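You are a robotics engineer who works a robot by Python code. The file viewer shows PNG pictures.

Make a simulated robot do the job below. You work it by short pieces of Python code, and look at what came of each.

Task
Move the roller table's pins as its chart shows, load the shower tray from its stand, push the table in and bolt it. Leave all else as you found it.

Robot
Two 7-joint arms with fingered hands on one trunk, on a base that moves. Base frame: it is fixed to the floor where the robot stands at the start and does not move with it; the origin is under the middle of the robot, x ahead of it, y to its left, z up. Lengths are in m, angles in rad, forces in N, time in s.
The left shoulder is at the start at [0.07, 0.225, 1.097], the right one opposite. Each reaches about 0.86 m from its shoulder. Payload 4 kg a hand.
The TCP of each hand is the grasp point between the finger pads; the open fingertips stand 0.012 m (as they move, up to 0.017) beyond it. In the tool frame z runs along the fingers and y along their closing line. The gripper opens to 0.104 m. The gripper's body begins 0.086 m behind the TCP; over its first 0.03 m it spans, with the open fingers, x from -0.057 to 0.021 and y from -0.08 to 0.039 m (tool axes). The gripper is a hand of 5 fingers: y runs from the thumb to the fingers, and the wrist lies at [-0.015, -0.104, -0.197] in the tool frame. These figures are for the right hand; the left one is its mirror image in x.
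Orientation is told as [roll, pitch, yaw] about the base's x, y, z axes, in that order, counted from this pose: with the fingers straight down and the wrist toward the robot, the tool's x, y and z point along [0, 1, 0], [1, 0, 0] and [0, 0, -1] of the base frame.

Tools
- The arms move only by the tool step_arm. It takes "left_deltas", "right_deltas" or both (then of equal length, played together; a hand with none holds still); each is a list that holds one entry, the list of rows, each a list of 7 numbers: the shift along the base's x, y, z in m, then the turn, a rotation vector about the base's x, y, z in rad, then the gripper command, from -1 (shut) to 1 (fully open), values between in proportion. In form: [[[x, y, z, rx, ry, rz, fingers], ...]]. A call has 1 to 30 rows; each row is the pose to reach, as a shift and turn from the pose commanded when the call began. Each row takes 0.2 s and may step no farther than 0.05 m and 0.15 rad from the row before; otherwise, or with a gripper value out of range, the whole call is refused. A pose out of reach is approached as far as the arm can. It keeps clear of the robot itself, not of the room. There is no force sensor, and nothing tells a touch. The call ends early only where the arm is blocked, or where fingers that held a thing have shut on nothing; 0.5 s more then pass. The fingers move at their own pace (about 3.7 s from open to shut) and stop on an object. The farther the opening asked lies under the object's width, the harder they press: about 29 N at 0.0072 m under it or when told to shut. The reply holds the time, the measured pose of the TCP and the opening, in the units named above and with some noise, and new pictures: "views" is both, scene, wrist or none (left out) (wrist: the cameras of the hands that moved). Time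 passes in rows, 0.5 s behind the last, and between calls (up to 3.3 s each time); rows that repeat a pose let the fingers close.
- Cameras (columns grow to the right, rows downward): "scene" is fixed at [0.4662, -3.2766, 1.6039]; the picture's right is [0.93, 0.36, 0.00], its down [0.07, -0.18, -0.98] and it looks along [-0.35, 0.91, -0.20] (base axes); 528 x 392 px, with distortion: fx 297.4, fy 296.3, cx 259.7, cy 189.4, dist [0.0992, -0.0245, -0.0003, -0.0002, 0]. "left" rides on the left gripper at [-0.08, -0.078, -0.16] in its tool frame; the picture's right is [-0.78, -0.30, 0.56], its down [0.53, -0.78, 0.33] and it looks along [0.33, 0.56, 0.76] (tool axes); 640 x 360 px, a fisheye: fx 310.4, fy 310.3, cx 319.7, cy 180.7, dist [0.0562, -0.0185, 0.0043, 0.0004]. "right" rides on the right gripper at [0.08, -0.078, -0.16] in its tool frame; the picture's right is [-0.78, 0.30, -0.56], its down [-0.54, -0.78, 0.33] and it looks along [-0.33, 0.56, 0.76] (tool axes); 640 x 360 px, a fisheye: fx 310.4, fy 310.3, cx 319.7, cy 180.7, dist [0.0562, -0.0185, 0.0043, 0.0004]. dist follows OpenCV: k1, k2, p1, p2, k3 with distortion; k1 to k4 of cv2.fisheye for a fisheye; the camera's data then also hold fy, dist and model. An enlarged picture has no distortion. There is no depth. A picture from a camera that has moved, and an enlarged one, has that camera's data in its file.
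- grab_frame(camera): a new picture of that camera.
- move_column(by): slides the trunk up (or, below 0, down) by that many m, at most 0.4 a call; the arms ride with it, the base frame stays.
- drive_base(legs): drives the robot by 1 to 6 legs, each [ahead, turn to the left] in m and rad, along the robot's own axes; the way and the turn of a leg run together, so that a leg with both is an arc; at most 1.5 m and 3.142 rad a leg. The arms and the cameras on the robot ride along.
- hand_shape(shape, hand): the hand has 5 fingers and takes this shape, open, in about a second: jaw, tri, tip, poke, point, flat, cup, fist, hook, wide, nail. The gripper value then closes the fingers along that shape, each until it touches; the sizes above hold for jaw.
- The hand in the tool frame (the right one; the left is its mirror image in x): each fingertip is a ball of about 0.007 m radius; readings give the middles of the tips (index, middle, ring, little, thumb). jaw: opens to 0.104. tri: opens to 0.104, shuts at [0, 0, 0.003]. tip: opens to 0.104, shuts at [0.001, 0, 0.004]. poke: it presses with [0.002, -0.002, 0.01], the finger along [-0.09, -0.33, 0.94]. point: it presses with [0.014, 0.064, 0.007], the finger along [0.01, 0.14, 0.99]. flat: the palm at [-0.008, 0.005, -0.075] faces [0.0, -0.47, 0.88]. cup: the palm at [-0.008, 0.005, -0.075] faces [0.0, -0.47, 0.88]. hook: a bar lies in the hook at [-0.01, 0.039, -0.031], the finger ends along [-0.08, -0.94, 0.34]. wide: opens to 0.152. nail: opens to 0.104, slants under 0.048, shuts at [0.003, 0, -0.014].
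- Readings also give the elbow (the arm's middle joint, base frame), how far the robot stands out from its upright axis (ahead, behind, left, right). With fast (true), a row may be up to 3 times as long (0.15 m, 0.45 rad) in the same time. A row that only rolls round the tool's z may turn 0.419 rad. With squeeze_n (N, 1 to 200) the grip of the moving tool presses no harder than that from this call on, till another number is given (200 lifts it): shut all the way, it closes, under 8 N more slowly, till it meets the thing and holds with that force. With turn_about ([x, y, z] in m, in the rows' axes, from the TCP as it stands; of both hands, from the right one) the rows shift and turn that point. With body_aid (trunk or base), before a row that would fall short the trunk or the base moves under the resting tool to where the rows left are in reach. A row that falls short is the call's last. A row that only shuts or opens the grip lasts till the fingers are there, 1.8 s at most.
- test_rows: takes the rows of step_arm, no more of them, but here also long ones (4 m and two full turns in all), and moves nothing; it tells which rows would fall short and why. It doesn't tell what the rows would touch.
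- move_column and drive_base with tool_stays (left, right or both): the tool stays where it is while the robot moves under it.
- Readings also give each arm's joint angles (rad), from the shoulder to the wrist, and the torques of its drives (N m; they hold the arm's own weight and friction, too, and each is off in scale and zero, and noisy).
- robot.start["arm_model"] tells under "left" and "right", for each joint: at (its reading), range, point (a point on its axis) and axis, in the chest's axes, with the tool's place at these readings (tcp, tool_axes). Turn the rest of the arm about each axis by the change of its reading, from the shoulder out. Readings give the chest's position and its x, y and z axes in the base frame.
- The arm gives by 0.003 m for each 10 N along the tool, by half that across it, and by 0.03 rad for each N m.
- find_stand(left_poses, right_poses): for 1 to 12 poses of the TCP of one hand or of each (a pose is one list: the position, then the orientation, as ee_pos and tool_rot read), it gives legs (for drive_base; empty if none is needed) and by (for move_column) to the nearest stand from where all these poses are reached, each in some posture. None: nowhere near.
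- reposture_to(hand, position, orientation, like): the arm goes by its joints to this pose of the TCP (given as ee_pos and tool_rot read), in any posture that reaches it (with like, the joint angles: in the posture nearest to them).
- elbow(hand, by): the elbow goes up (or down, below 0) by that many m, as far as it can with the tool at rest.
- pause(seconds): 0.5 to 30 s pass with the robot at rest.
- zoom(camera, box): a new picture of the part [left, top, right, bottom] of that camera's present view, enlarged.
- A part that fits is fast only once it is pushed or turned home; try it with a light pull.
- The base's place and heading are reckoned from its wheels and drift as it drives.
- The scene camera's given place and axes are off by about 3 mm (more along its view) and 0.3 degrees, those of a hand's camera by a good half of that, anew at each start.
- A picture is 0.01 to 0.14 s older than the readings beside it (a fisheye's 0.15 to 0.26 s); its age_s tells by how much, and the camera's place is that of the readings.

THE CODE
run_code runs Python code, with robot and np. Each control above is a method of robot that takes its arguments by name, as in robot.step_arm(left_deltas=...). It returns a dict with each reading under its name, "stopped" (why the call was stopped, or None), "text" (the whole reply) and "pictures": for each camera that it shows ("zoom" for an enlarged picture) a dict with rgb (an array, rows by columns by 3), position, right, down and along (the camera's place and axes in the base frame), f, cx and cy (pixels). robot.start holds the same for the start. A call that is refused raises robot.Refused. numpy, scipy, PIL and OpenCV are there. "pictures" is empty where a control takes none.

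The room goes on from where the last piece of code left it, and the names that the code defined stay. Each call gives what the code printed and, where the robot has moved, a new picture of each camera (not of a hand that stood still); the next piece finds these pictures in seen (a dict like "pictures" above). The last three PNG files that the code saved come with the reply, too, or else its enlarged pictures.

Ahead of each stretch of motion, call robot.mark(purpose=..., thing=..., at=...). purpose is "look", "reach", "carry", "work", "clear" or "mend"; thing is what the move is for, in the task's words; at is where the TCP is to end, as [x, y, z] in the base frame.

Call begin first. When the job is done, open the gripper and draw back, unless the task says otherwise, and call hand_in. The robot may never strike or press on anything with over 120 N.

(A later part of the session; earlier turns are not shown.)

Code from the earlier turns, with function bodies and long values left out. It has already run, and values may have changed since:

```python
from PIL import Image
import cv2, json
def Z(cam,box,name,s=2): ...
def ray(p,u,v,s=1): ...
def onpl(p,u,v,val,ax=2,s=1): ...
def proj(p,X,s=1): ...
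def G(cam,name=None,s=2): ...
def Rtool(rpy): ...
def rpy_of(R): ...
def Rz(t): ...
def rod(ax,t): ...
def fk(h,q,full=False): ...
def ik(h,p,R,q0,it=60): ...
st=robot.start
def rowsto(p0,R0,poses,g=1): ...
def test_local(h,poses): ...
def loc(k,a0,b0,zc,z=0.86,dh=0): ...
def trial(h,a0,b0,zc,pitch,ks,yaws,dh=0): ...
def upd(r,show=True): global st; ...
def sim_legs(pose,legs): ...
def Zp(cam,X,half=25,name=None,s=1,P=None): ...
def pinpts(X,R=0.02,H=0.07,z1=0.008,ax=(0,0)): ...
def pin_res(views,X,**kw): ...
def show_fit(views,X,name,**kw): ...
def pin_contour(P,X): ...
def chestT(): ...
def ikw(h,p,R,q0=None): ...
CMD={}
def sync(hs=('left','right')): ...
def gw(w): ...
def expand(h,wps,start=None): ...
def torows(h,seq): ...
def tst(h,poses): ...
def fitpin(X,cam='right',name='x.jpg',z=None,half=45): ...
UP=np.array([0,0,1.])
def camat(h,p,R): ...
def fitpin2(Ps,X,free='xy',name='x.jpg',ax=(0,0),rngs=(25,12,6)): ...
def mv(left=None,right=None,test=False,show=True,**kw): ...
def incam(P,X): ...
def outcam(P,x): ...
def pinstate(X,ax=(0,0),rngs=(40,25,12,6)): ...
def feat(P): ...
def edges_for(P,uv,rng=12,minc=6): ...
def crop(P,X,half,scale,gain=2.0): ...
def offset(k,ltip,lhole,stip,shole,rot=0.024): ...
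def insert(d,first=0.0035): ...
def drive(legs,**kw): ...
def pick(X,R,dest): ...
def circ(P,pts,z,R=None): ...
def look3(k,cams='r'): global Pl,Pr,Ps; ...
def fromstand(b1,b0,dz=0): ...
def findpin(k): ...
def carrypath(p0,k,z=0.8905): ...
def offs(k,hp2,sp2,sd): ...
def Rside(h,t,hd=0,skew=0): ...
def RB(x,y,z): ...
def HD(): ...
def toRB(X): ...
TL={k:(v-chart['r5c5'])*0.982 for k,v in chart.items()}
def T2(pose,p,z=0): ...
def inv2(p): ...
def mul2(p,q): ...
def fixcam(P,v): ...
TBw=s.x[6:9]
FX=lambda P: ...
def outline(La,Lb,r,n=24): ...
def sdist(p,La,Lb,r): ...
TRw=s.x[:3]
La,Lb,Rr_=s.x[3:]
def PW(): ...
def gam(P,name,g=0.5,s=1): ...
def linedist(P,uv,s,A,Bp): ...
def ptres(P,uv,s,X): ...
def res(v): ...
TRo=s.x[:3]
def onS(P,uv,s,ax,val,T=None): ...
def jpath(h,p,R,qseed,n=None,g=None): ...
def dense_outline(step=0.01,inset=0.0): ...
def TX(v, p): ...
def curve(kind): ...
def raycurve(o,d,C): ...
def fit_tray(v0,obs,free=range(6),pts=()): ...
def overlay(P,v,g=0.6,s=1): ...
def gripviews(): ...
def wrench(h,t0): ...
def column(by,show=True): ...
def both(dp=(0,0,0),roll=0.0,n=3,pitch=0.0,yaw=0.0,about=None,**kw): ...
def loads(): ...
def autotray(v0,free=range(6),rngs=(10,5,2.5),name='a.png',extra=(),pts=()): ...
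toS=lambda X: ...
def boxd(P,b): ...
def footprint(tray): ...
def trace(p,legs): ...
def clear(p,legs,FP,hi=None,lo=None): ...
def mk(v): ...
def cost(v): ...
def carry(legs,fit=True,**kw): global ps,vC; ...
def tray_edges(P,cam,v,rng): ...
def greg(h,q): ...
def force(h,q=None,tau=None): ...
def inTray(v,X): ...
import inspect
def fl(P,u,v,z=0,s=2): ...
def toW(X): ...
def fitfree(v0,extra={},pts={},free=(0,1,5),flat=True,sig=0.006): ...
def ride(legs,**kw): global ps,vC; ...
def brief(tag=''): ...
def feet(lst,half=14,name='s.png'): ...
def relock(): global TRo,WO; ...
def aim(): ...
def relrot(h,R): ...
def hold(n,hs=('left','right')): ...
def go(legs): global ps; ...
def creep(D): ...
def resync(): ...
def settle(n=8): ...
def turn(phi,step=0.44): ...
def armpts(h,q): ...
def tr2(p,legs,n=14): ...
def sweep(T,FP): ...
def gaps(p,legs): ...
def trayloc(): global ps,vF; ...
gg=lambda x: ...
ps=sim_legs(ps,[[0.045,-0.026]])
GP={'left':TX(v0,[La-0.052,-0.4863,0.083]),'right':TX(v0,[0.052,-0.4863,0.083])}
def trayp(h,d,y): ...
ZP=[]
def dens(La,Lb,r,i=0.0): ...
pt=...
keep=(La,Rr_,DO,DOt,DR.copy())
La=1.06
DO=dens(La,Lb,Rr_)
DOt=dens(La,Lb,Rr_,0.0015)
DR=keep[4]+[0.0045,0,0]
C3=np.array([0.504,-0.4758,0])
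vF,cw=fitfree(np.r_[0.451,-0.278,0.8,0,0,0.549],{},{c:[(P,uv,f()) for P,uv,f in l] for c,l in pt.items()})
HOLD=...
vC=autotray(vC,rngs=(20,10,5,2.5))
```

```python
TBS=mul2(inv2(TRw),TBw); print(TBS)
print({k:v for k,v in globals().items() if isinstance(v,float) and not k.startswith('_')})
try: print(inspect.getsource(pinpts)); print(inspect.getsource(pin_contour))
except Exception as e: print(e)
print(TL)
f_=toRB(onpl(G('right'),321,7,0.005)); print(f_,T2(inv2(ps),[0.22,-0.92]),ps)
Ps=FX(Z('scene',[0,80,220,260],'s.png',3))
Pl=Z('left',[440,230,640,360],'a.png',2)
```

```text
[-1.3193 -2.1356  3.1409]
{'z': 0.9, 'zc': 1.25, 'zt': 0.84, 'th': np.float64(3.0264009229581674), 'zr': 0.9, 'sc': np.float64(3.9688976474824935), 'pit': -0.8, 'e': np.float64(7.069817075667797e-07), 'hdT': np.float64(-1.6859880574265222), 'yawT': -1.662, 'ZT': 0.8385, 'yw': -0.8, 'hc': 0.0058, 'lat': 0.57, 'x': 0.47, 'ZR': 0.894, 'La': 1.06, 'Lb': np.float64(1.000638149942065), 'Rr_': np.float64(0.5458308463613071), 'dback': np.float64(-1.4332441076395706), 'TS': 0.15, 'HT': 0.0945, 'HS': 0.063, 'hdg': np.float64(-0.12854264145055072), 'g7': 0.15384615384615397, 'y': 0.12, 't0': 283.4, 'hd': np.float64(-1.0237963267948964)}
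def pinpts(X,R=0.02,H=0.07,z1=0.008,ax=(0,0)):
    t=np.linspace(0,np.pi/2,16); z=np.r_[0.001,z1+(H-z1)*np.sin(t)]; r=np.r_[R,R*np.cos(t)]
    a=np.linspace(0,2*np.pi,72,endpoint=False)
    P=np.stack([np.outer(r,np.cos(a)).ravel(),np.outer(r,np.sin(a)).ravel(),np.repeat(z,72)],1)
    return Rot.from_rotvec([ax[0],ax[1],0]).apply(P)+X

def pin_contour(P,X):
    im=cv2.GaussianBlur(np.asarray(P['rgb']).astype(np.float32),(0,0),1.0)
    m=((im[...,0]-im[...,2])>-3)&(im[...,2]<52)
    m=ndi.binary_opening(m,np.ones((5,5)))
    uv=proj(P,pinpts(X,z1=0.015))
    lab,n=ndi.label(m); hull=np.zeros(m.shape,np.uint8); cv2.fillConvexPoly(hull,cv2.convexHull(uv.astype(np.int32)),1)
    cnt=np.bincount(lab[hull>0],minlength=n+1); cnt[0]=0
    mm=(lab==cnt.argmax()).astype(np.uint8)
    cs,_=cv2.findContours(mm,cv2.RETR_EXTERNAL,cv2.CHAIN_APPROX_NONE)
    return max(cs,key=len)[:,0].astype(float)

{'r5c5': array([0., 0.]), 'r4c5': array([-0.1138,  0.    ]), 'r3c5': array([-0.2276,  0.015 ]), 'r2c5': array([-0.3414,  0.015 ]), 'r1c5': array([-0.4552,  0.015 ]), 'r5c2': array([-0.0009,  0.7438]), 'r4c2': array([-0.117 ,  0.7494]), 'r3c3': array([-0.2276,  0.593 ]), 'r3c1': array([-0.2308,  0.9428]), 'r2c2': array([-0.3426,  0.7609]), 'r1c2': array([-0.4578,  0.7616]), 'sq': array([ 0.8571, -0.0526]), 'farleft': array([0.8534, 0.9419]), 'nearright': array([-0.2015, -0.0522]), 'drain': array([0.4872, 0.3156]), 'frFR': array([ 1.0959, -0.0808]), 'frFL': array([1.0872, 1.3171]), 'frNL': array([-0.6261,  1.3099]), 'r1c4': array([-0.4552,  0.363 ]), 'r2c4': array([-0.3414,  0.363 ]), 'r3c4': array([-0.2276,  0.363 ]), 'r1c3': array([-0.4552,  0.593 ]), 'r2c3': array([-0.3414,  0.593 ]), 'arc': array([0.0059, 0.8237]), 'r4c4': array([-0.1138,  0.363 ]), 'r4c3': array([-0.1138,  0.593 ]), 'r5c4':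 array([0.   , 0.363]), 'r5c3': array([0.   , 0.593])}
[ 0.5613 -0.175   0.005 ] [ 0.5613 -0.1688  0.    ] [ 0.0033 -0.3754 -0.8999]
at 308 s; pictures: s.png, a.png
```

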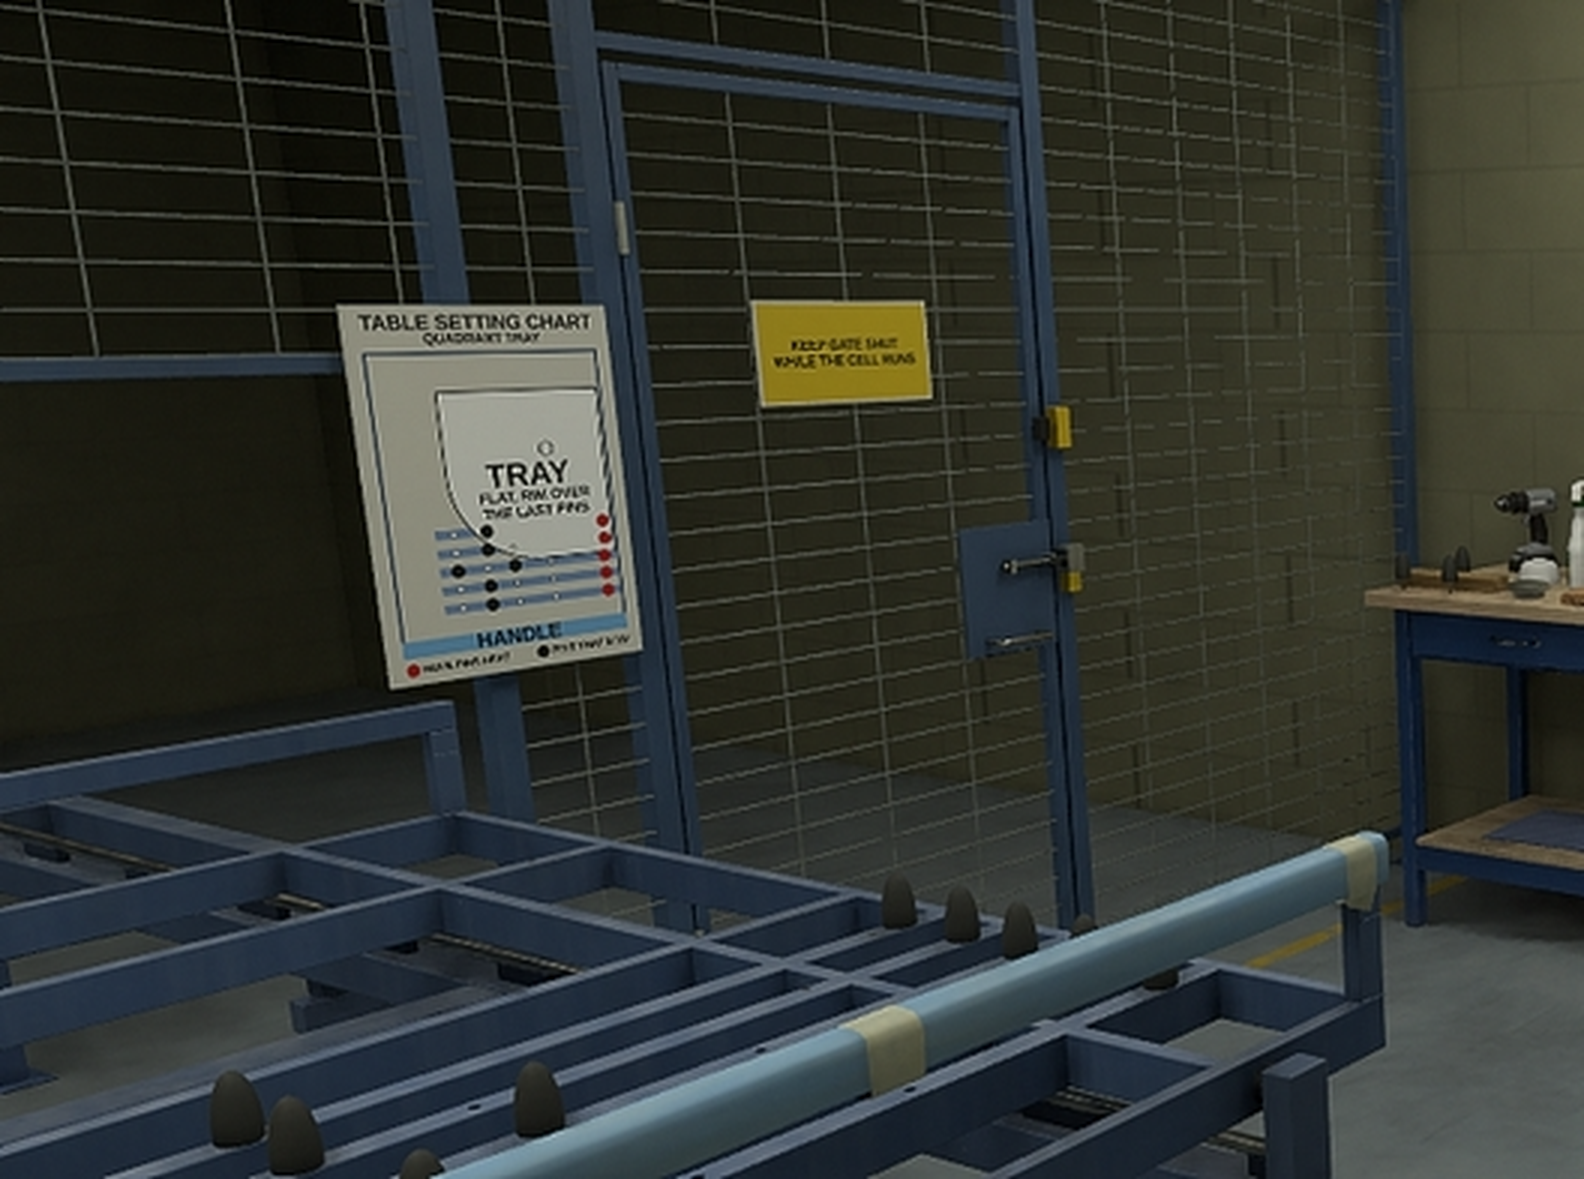

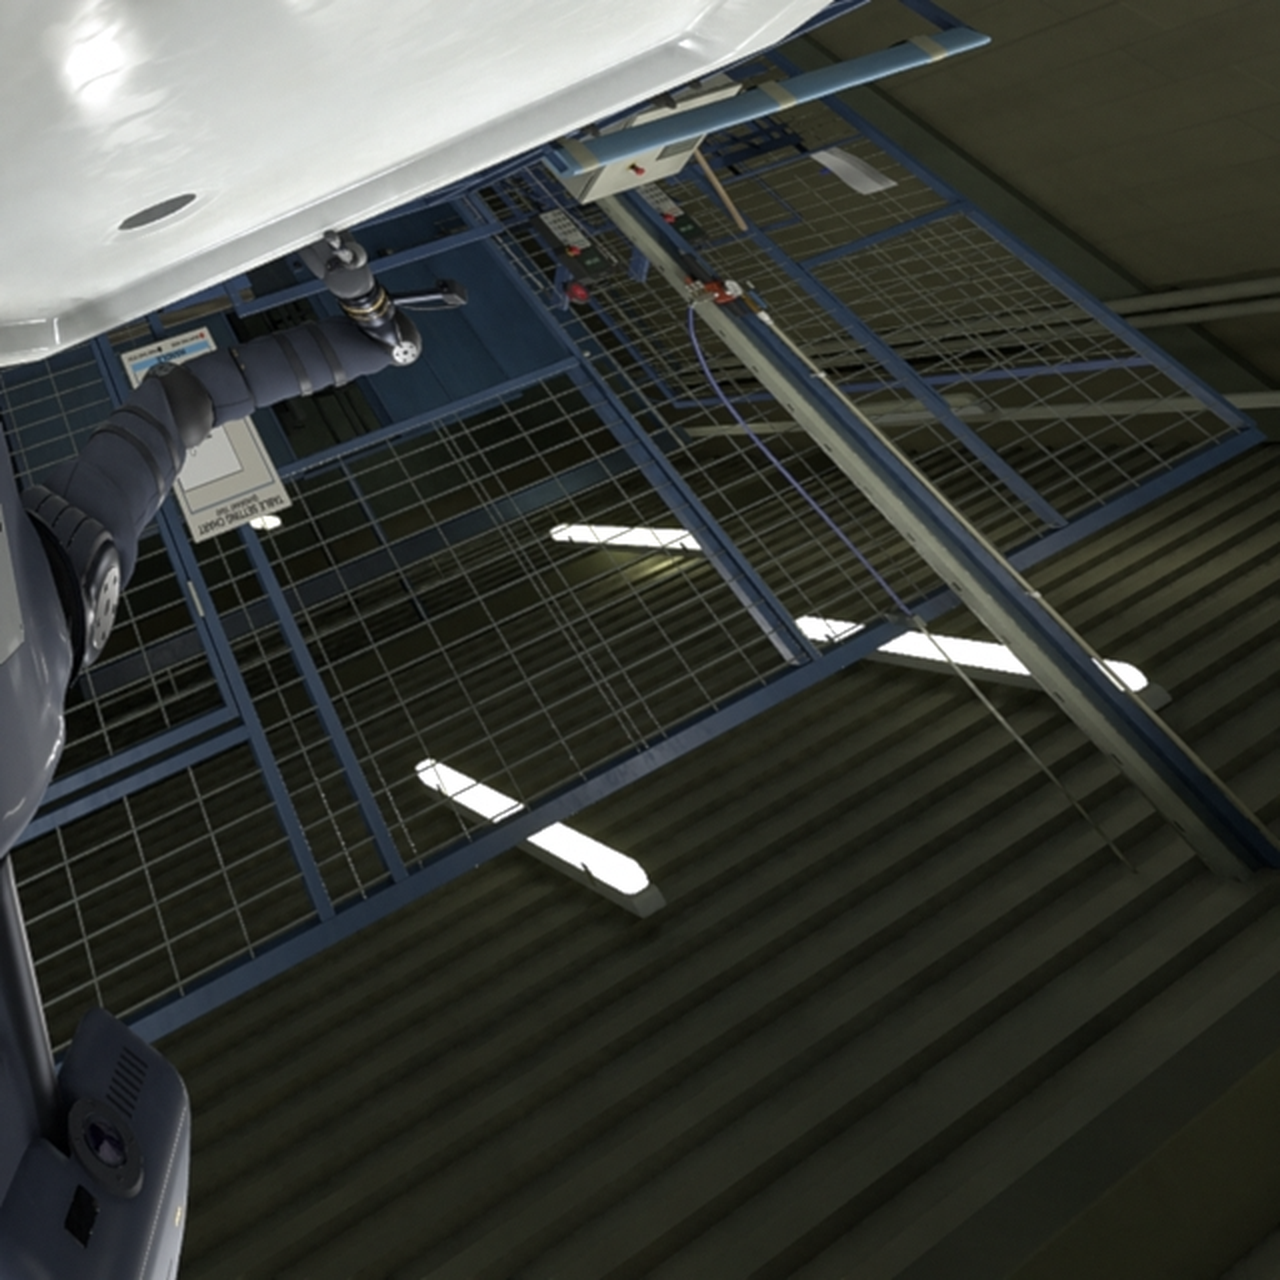

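```python
def camT(P,pose):
    Q=dict(P); R=Rz(pose[2])
    for k in ('right','down','along'): Q[k]=R@np.array(P[k])
    Q['position']=T2(pose,P['position'][:2],P['position'][2]); return Q
def tri2(obs):
    A=np.zeros((3,3));b=np.zeros(3); rs=[ray(P,*uv,s) for P,uv,s in obs]
    for o,d in rs: M=np.eye(3)-np.outer(d,d); A+=M; b+=M@o
    X=np.linalg.solve(A,b); return X,max(np.linalg.norm(np.cross(X-o,d)) for o,d in rs).round(4)
ps=np.array([0.0056,-0.3711,-0.895]); relock()
A_=camT(Ps,inv2(TRw)); B_=camT(Pl,inv2(TRo))
for n_,a,b in (('chartTL',(337,305),(289,505)),('chartTR',(603,305),(196,542)),('chartBL',(391,690),(206,327)),('chartBR',(644,650),(121,353)),('hinge',(622,228),(195,598)),('farrail',(452,703),(240,315)),('handleR',(1375,835),(567,173))):
    print(n_,tri2([(A_,a,3),(B_,b,2)]))
```

```text
chartTL (array([-2.6571, -2.0055,  1.6073]), np.float64(0.0003))
chartTR (array([-2.6472, -1.5835,  1.6073]), np.float64(0.0007))
chartBL (array([-2.6433, -2.0121,  0.9995]), np.float64(0.0005))
chartBR (array([-2.6398, -1.5843,  0.9968]), np.float64(0.0029))
hinge (array([-2.6826, -1.5101,  1.7415]), np.float64(0.0001))
farrail (array([-2.3868, -2.0606,  1.0089]), np.float64(0.0015))
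handleR (array([-0.6289, -2.0479,  1.0218]), np.float64(0.0023))
at 308 s; pictures: none, as the robot has not moved
```

```python
Ps=camT(FX(Z('scene',[0,210,240,390],'x.jpg',1)),inv2(TRw))
Image.fromarray((255*(np.asarray(Ps['rgb'])/255.)**0.7).astype(np.uint8)).resize((Ps['rgb'].shape[1]*3,Ps['rgb'].shape[0]*3),Image.LANCZOS).save('s.png')
P0=camT(FX(G('scene')),inv2(TRw))
for uv in ((585,1056),(266,922)): X=onpl(P0,*uv,0.005,s=3); print(X,T2(inv2(TBS),X[:2]))
```

```text
[-0.5903 -2.262   0.005 ] [-0.729   0.1259  0.    ]
[-1.8006 -2.2552  0.005 ] [0.4813 0.12   0.    ]
at 308 s; pictures: s.png
```

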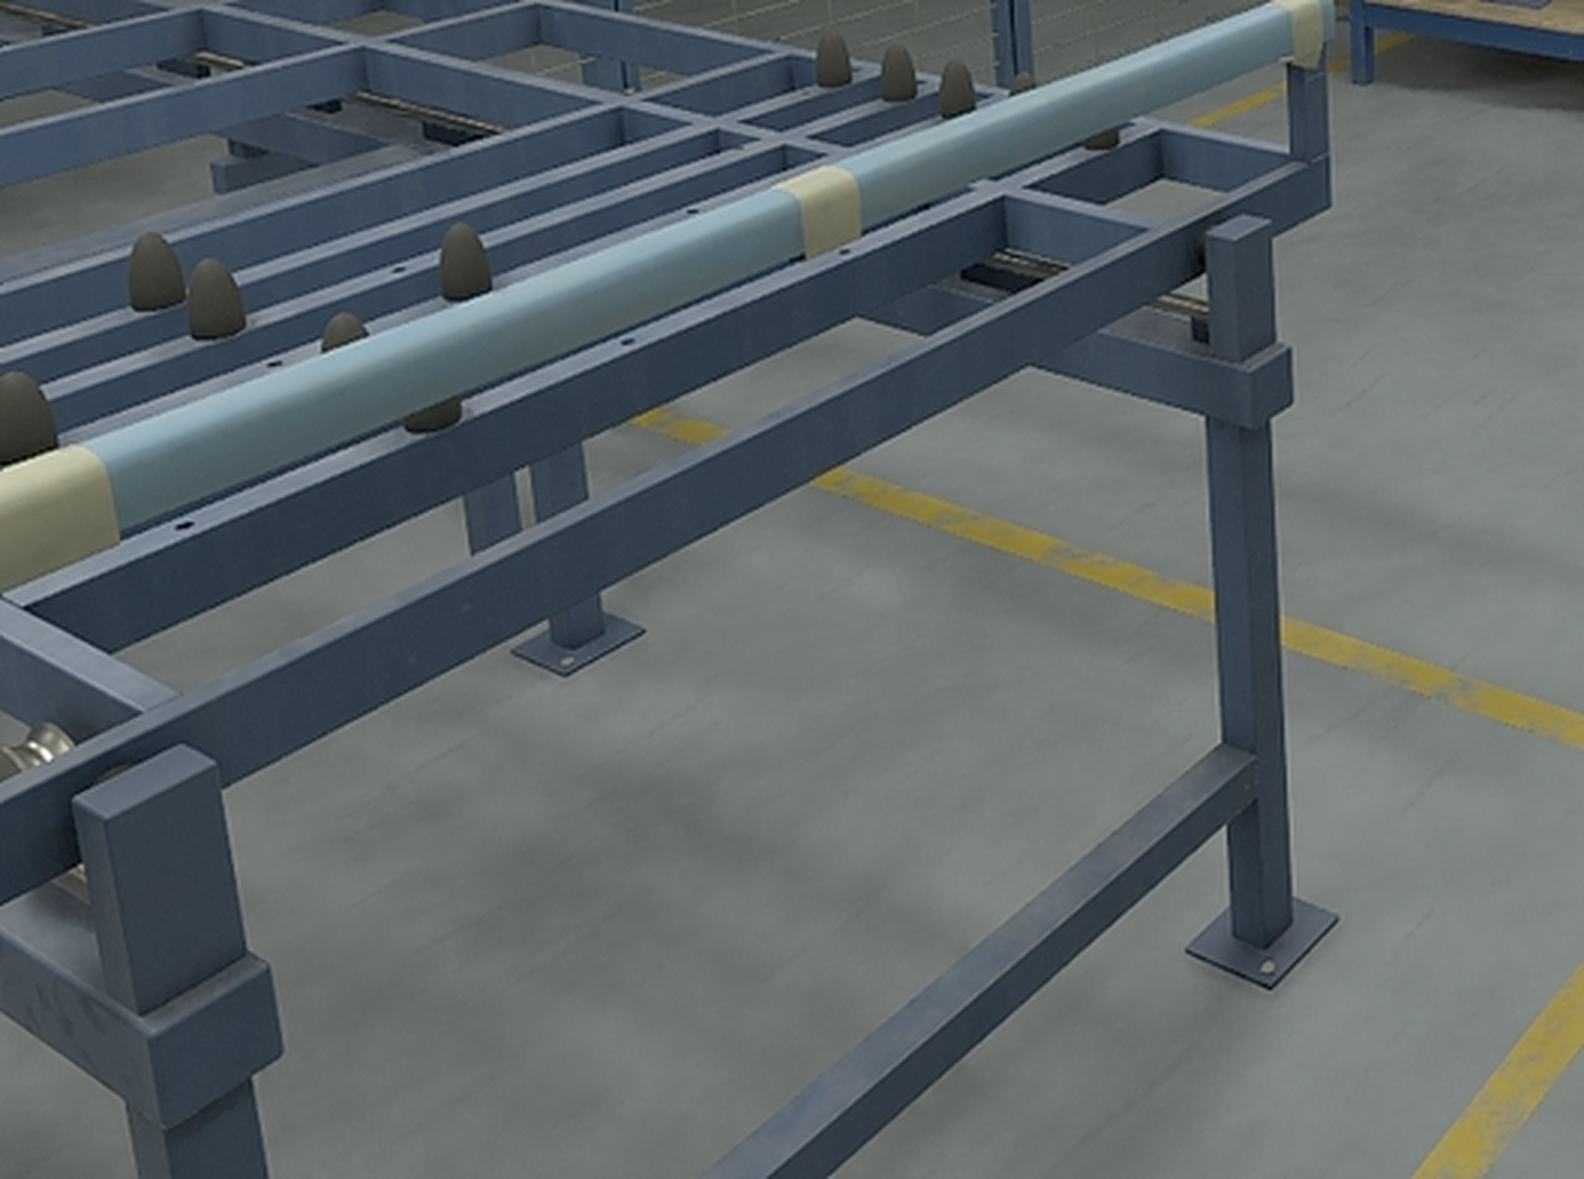

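```python
for h in HOLD: HOLD[h][0][2]=1.047 if h=='left' else 1.048; HOLD[h][1][1]=-0.072
GOAL=mul2(TBS,[0.197,-0.107,np.pi/2-0.25]); GOAL[2]-=2*np.pi*(GOAL[2]>np.pi); print(GOAL)
robot.mark(purpose='carry',thing='shower tray',at=T2(mul2(TRo,GOAL),[0.5,-0.477],0.9215).tolist())
hold(8); brief(); vC[2]-=0.015; vC[3]-=0.027
def chk(name='a.png'):
    global vC
    vC=autotray(vC,rngs=(20,10,5,2.5),name=name)
    print(*[(h,inTray(vC,st[h+'_ee_pos']).round(4).tolist(),relrot(h,Rtool(st[h+'_tool_rot'])).tolist(),[t[1] for t in st[h+'_fingertips']]) for h in GP],sep='\n'); print('ps',ps)
chk(None)
turn(-0.37); chk()
```

```text
[-1.5162 -2.0284 -1.8215]
 309.6 None tilt -0.0104 0.0003 cz 1.25 | l err [  5.   1. -22.] F [ 11.   4. -53.] | r err [  6.   1. -26.] F [  4.  -8. -51.]
tray [ 0.4536 -0.2771  0.9392  0.0086  0.0032  0.5432] RB [ 0.4645 -0.0253  0.9392] yaw rel 1.5692 res 0.22 [10, 18, 17, 12, 19, 14]
('left', [1.0088, -0.4798, 0.0873], [-0.032, -0.048, 0.005], [0.0166, 0.0056, 0.0127, 0.0355, -0.0142])
('right', [0.0535, -0.4847, 0.0818], [0.039, -0.042, -0.005], [0.0179, 0.0035, 0.01, 0.0464, -0.0153])
ps [ 0.0056 -0.3711 -0.895 ]
dt 2.1 moved [-0.0006 -0.0023 -0.362 ] ps [ 0.0034 -0.3721 -1.257 ] aim RB [array([0.4667, 0.4815, 1.0472]), array([ 0.4672, -0.4746,  1.0478])] {}
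 311.7 None tilt -0.0104 0.0014 cz 1.2503 | l err [  5.  -2. -22.] F [ 12.   5. -52.] | r err [  6.   0. -25.] F [  3.  -8. -51.]
tray [ 0.2933 -0.3279  0.9378  0.0088  0.0013  0.1736] RB [ 0.4639 -0.0236  0.9378] yaw rel 1.5616 res 0.26 [16, 19, 17, 11, 19, 14]
('left', [1.007, -0.4777, 0.088], [-0.032, -0.049, 0.004], [0.0166, 0.0056, 0.0127, 0.0355, -0.0142])
('right', [0.0534, -0.4884, 0.0846], [0.038, -0.041, -0.006], [0.0179, 0.0035, 0.01, 0.0462, -0.0153])
ps [ 0.0056 -0.3711 -1.265 ]
at 312 s; pictures: scene, right, left, a.png
```

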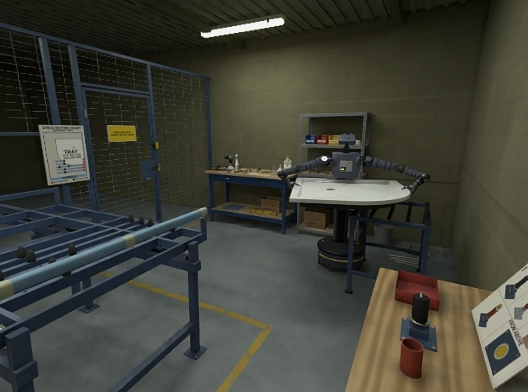

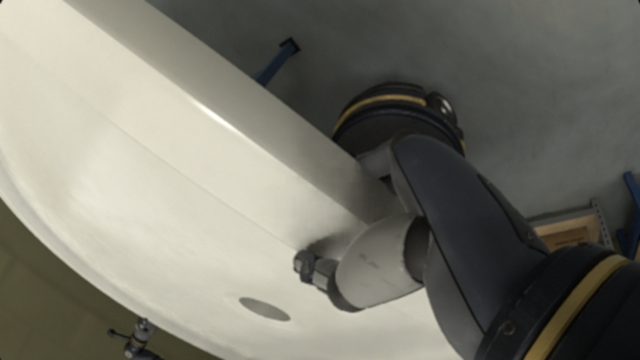

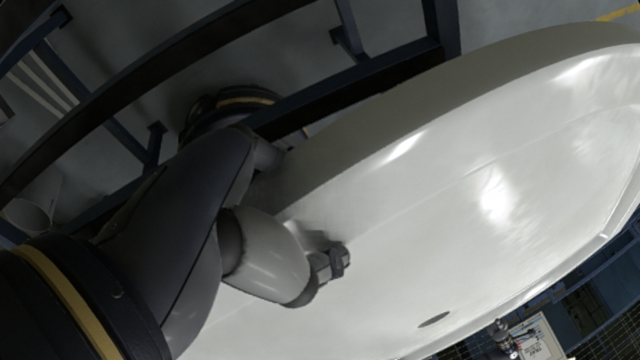

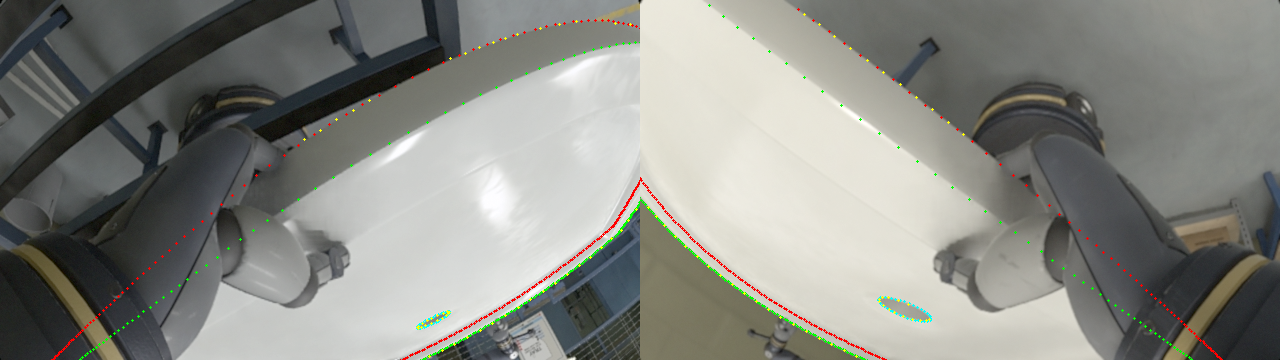

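```python
turn(-2.0-ps[2]); chk(None)
creep(0.075); chk(None)
creep(0.075); chk()
```

```text
dt 1.8 moved [ 0.0053  0.0028 -0.356 ] ps [ 0.0098 -0.3753 -1.621 ] aim RB [array([0.4618, 0.4777, 1.0472]), array([ 0.4623, -0.478 ,  1.048 ])] {}
 313.5 None tilt -0.0105 -0.0012 cz 1.2498 | l err [  6.   0. -24.] F [ 10.   6. -52.] | r err [  7.   4. -24.] F [  2.  -6. -52.]
dt 2.1 moved [-0.0038 -0.0034 -0.36  ] ps [ 0.0024 -0.3671 -1.9925] aim RB [array([0.4628, 0.4836, 1.0472]), array([ 0.4677, -0.4722,  1.048 ])] {}
 315.6 None tilt -0.0104 0.0013 cz 1.2493 | l err [  6.  -2. -22.] F [ 12.   5. -52.] | r err [  7.  -1. -25.] F [  3.  -9. -52.]
tray [-0.0215 -0.2559  0.9375  0.0061  0.0018 -0.5351] RB [ 0.4637 -0.0221  0.9375] yaw rel 1.5689 res 0.2 [21, 18, 17, 9, 19, 14]
('left', [1.0072, -0.4791, 0.0886], [-0.033, -0.049, 0.008], [0.0166, 0.0056, 0.0127, 0.0355, -0.0142])
('right', [0.0526, -0.4875, 0.0847], [0.043, -0.043, -0.0], [0.0179, 0.0055, 0.01, 0.0462, -0.0153])
ps [ 0.0056 -0.3711 -2.    ]
dt 2.4 moved [0.0754 0.0005 0.001 ] ps [-0.0253 -0.4399 -1.999 ] aim RB [array([0.4632, 0.4824, 1.0472]), array([ 0.4664, -0.4733,  1.0481])] {}
 318.0 None tilt -0.0109 0.0004 cz 1.2507 | l err [  7.  -2. -22.] F [ 11.   6. -52.] | r err [  7.   1. -24.] F [  3.  -8. -52.]
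tray [-0.056  -0.3217  0.9381  0.0099  0.001  -0.5406] RB [ 0.4624 -0.0193  0.9381] yaw rel 1.5624 res 0.21 [21, 18, 17, 10, 19, 14]
('left', [1.0041, -0.4781, 0.0877], [-0.033, -0.048, 0.004], [0.0166, 0.0056, 0.0127, 0.0355, -0.0142])
('right', [0.0505, -0.49, 0.0853], [0.043, -0.043, -0.007], [0.0179, 0.0055, 0.01, 0.046, -0.0153])
ps [-0.0256 -0.4393 -2.    ]
dt 2.6 moved [0.072  0.0021 0.007 ] ps [-0.0536 -0.5056 -1.993 ] aim RB [array([0.4695, 0.4772, 1.0472]), array([ 0.4663, -0.4786,  1.0481])] {}
 320.6 None tilt -0.0114 0.0004 cz 1.2497 | l err [  6.  -0. -22.] F [ 11.   5. -52.] | r err [  8.   1. -25.] F [  3.  -7. -51.]
tray [-0.097  -0.3871  0.938   0.0085  0.0032 -0.5377] RB [ 0.4675 -0.0268  0.938 ] yaw rel 1.5583 res 0.24 [21, 18, 17, 9, 19, 14]
('left', [1.0077, -0.4772, 0.0885], [-0.031, -0.048, -0.004], [0.0166, 0.0056, 0.0127, 0.0355, -0.0142])
('right', [0.0535, -0.4878, 0.0842], [0.042, -0.043, -0.011], [0.0179, 0.0055, 0.01, 0.046, -0.0153])
ps [-0.0568 -0.5075 -2.    ]
at 321 s; pictures: scene, right, left, a.png
```

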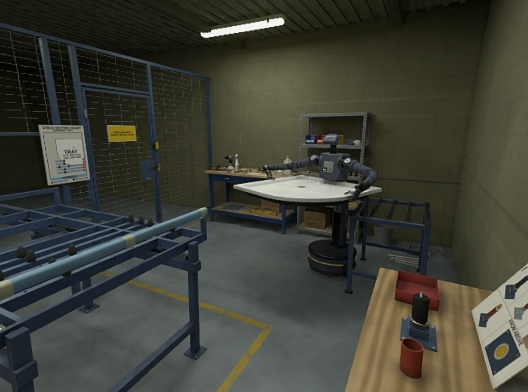

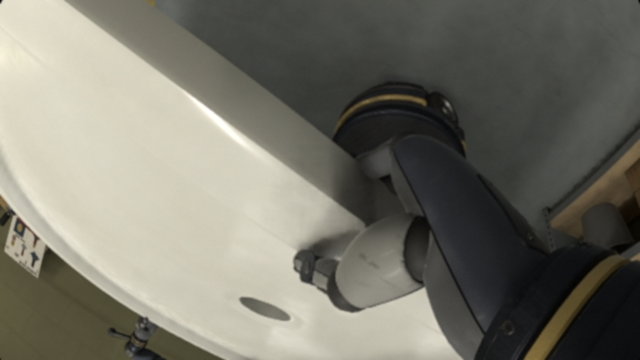

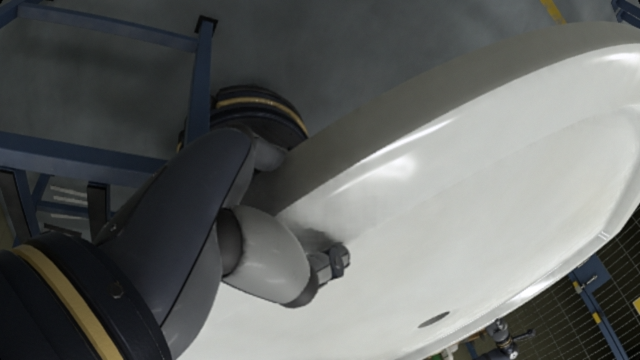

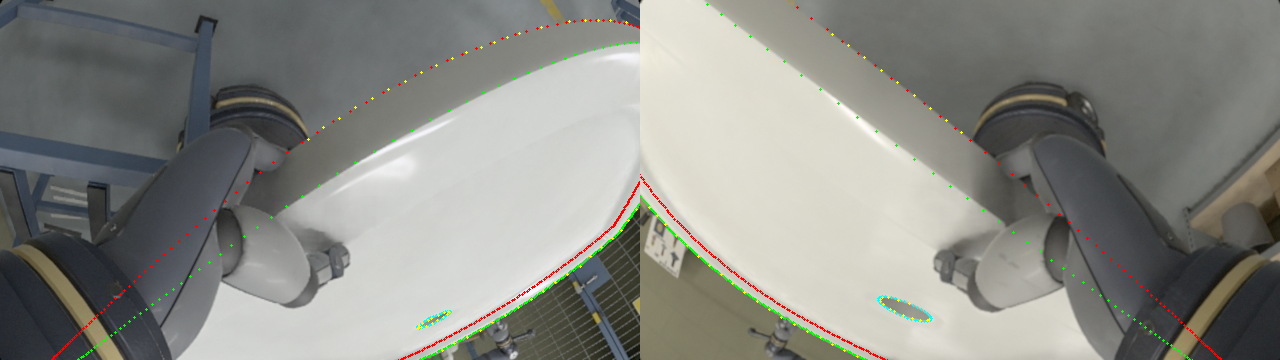

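```python
import io,contextlib
def quiet(f,*a,**k):
    b=io.StringIO()
    try:
        with contextlib.redirect_stdout(b): return f(*a,**k)
    finally:
        s=b.getvalue()
        if 'blocked' in s or 'RESET' in s: print(s)
def state():
    quiet(chk,None); g={h:inTray(vC,st[h+'_ee_pos']) for h in CMD}
    print(st['time'],'ps',ps.round(3),'tilt',st['chest axes'][0][2],'tray z,pitch,roll',vC[2:5].round(3),'x',toRB(vC[:3])[0].round(3),'depth',round(La-g['left'][0],3),round(g['right'][0],3),'along',round(-(g['left'][1]+g['right'][1])/2,4),'w',st['left_gripper_width'],st['right_gripper_width'])
    assert abs(vC[3])<0.04 and min(La-g['left'][0],g['right'][0])>0.04
def travel(dist,D=0.08):
    p0=ps.copy(); trips=0
    while True:
        rem=dist-mul2(inv2(p0),ps)[0]
        if rem<0.008: break
        n=np.ceil(rem/D-1e-6)
        try: quiet(creep,rem/n)
        except RuntimeError:
            trips+=1; why=st['stopped']; settle(8)
            if trips>1 or (why and 'scanner' in why): state(); raise
        state()
W1=np.array([-1.363,-1.428]); d=W1-ps[:2]
turn(np.arctan2(d[1],d[0])-ps[2],step=0.55); state()
travel(0.48,0.08)
```

```text
dt 2.0 moved [-0.0012 -0.0053 -0.508 ] ps [-0.0612 -0.5042 -2.508 ] aim RB [array([0.4673, 0.4849, 1.0472]), array([ 0.4658, -0.4708,  1.0481])] {}
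 322.6 None tilt -0.0105 -0.0018 cz 1.2501 | l err [  5.   1. -24.] F [ 10.   8. -52.] | r err [  6.   2. -24.] F [  3.  -6. -51.]
322.6 ps [-0.057 -0.507 -2.528] tilt -0.0105 tray z,pitch,roll [0.938 0.009 0.004] x 0.463 depth 0.054 0.052 along 0.4839 w 0.0166 0.0163
325.4 ps [-0.122 -0.554 -2.528] tilt -0.0098 tray z,pitch,roll [ 0.94   0.008 -0.   ] x 0.465 depth 0.056 0.053 along 0.4835 w 0.0166 0.0163
327.9 ps [-0.188 -0.6   -2.528] tilt -0.0113 tray z,pitch,roll [0.938 0.011 0.003] x 0.461 depth 0.054 0.053 along 0.4862 w 0.0166 0.0163
330.7 ps [-0.253 -0.646 -2.528] tilt -0.0098 tray z,pitch,roll [0.938 0.009 0.002] x 0.464 depth 0.054 0.052 along 0.4832 w 0.0166 0.0163
333.3 ps [-0.318 -0.692 -2.528] tilt -0.0116 tray z,pitch,roll [0.937 0.009 0.001] x 0.462 depth 0.054 0.052 along 0.4844 w 0.0166 0.0163
335.9 ps [-0.384 -0.738 -2.528] tilt -0.0112 tray z,pitch,roll [ 0.937  0.01  -0.001] x 0.461 depth 0.054 0.051 along 0.4854 w 0.0166 0.0163
338.5 ps [-0.449 -0.784 -2.528] tilt -0.0114 tray z,pitch,roll [0.939 0.01  0.001] x 0.463 depth 0.054 0.052 along 0.484 w 0.0166 0.0163
at 338 s; pictures: scene, right, left
```

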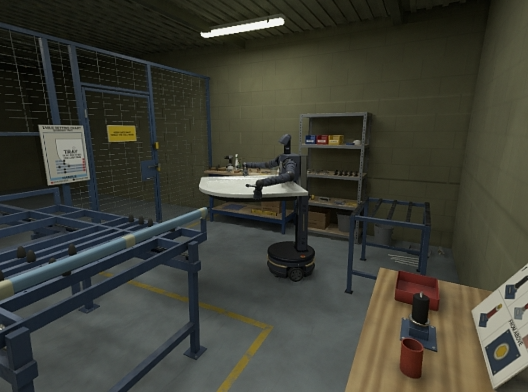

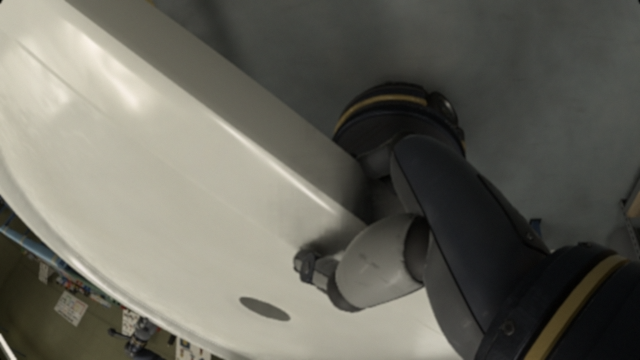

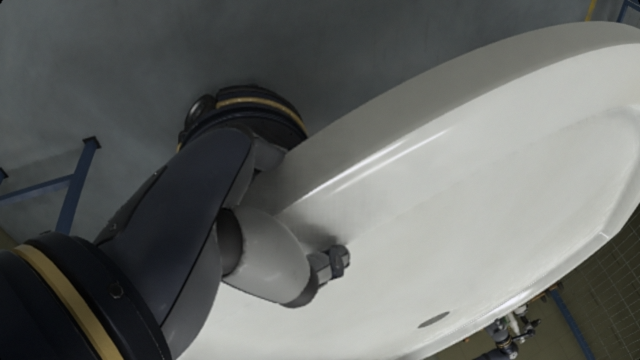

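```python
print(T2(inv2(TRo),onpl(G('left'),92,143,0.005)[:2]),T2(inv2(TRo),onpl(G('right'),534,220,0.0)[:2]),T2(inv2(TRo),onpl(G('right'),621,202,0.0)[:2]))
travel(0.595,0.085)
```

```text
[ 0.2089 -0.9269  0.    ] [ 0.2089 -0.0902  0.    ] [0.0739 0.4156 0.    ]
341.0 ps [-0.519 -0.833 -2.528] tilt -0.0114 tray z,pitch,roll [0.937 0.01  0.002] x 0.46 depth 0.053 0.054 along 0.486 w 0.0166 0.0158
343.6 ps [-0.588 -0.882 -2.528] tilt -0.0113 tray z,pitch,roll [0.937 0.009 0.003] x 0.464 depth 0.052 0.053 along 0.483 w 0.0166 0.0158
346.3 ps [-0.658 -0.931 -2.528] tilt -0.0112 tray z,pitch,roll [0.938 0.006 0.   ] x 0.46 depth 0.055 0.053 along 0.4845 w 0.0166 0.0158
348.8 ps [-0.727 -0.98  -2.528] tilt -0.0115 tray z,pitch,roll [0.937 0.009 0.001] x 0.461 depth 0.054 0.052 along 0.4842 w 0.0166 0.0158
351.4 ps [-0.797 -1.029 -2.528] tilt -0.0114 tray z,pitch,roll [0.937 0.01  0.002] x 0.462 depth 0.052 0.052 along 0.485 w 0.0166 0.0158
354.0 ps [-0.866 -1.078 -2.528] tilt -0.011 tray z,pitch,roll [ 0.937  0.01  -0.002] x 0.461 depth 0.056 0.05 along 0.4837 w 0.0166 0.0158
356.5 ps [-0.936 -1.127 -2.528] tilt -0.0112 tray z,pitch,roll [ 0.938  0.011 -0.001] x 0.464 depth 0.055 0.051 along 0.484 w 0.0166 0.0158
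at 357 s; pictures: scene, right, left
```

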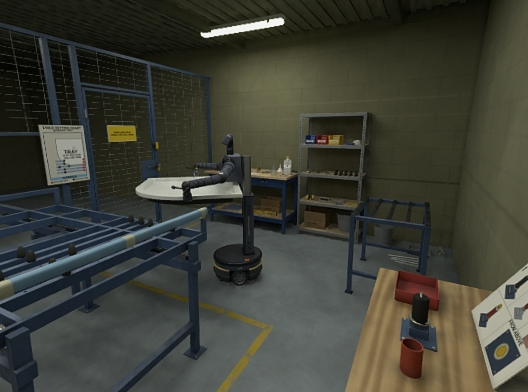

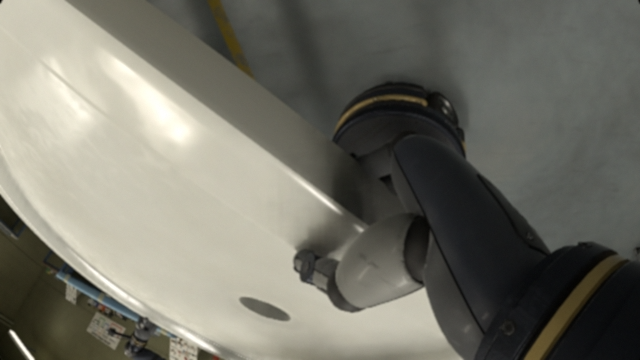

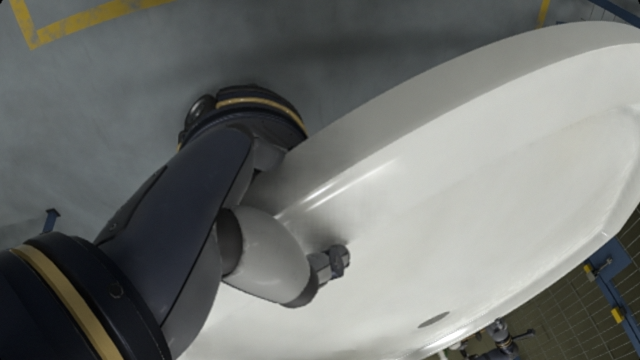

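```python
def SCam(box,name=None,s=2):
    return camT(FX(Z('scene',box,name or 'x.jpg',s)),inv2(TRw))
def scene_overlay(box,s=3,name='s.png',p=None):
    P=SCam(box); im=cv2.resize((255*(np.asarray(P['rgb'])/255.)**0.8).astype(np.uint8),None,fx=s,fy=s,interpolation=cv2.INTER_CUBIC)
    M=mul2(ps if p is None else p,inv2(st['robot x, y, heading'])); f=lambda X:np.array([T2(M,x[:2],x[2]) for x in np.atleast_2d(X)])
    for u in proj(P,f(TX(vC,curve('t'))[::8]),s): cv2.circle(im,tuple(int(x) for x in u.round()),1,(255,0,0),-1)
    Image.fromarray(im).save(name); return P
YC=onpl(P0,820,982,0.0,s=3); print('yellow corner',YC,T2(inv2(TRo),onpl(G('left'),31,51,0.0)[:2]),'foot',T2(inv2(TRo),onpl(G('left'),53,213,0.005)[:2]))
Pz=scene_overlay([125,140,275,230])
```

```text
yellow corner [-0.2057 -1.7546 -0.    ] [-0.2244 -1.7335  0.    ] foot [ 0.2085 -0.9137  0.    ]
at 357 s; pictures: s.png
```

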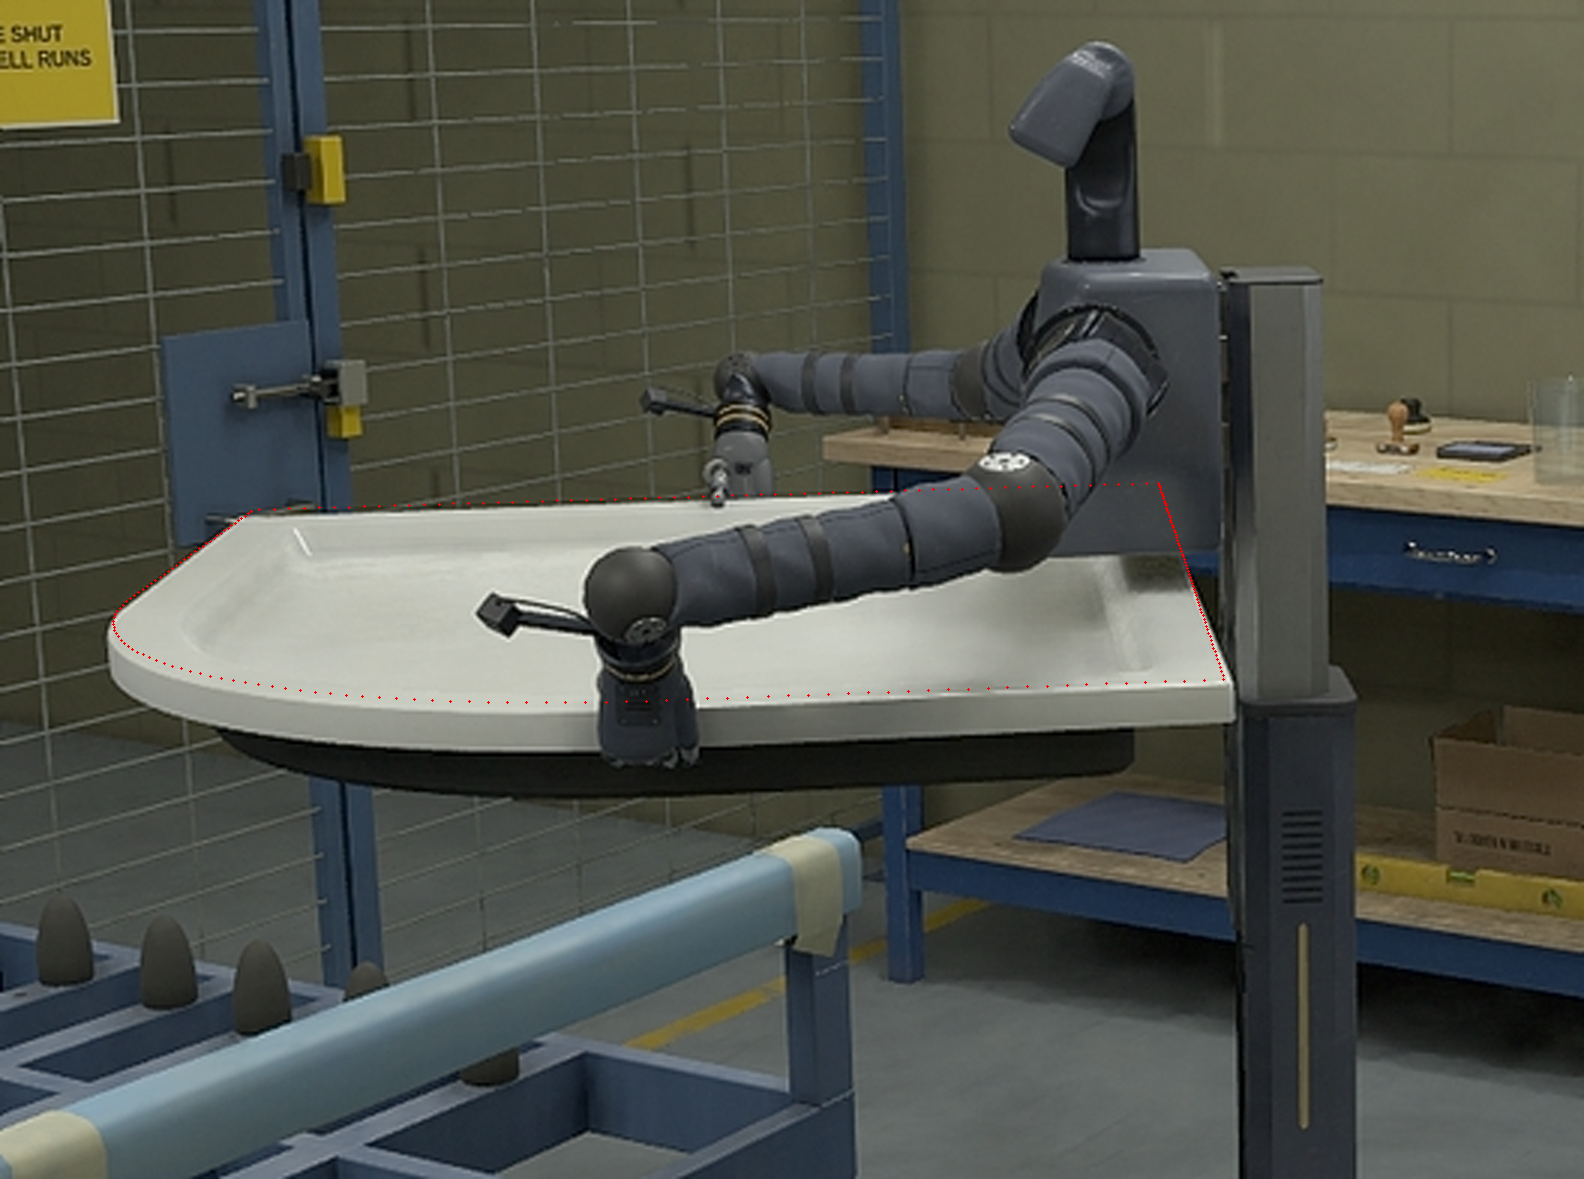

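```python
ps=ps+[0.011,-0.013,0]; relock()
# distance to the final approach line
n_=np.array([-np.sin(GOAL[2]),np.cos(GOAL[2])]); dist=((GOAL[:2]-ps[:2])@n_)/(np.array([np.cos(ps[2]),np.sin(ps[2])])@n_); print(dist)
travel(dist-0.08,0.088)
Pz=scene_overlay([70,140,250,250])
```

```text
0.5434536735633196
359.4 ps [-0.988 -1.184 -2.528] tilt -0.0097 tray z,pitch,roll [ 0.939  0.008 -0.001] x 0.461 depth 0.055 0.05 along 0.4851 w 0.0166 0.0158
361.9 ps [-1.051 -1.229 -2.528] tilt -0.0116 tray z,pitch,roll [0.937 0.01  0.001] x 0.464 depth 0.056 0.051 along 0.4831 w 0.0166 0.0158
364.5 ps [-1.114 -1.273 -2.528] tilt -0.0113 tray z,pitch,roll [ 0.937  0.009 -0.003] x 0.466 depth 0.055 0.049 along 0.4843 w 0.0166 0.0158
367.0 ps [-1.177 -1.318 -2.528] tilt -0.0115 tray z,pitch,roll [ 0.936  0.011 -0.001] x 0.462 depth 0.055 0.051 along 0.4845 w 0.0166 0.0158
369.6 ps [-1.24  -1.362 -2.528] tilt -0.011 tray z,pitch,roll [0.938 0.011 0.001] x 0.461 depth 0.055 0.051 along 0.4866 w 0.0166 0.0158
372.1 ps [-1.303 -1.407 -2.528] tilt -0.0114 tray z,pitch,roll [ 0.938  0.011 -0.001] x 0.459 depth 0.055 0.052 along 0.4845 w 0.0166 0.0158
at 372 s; pictures: scene, right, left, s.png
```

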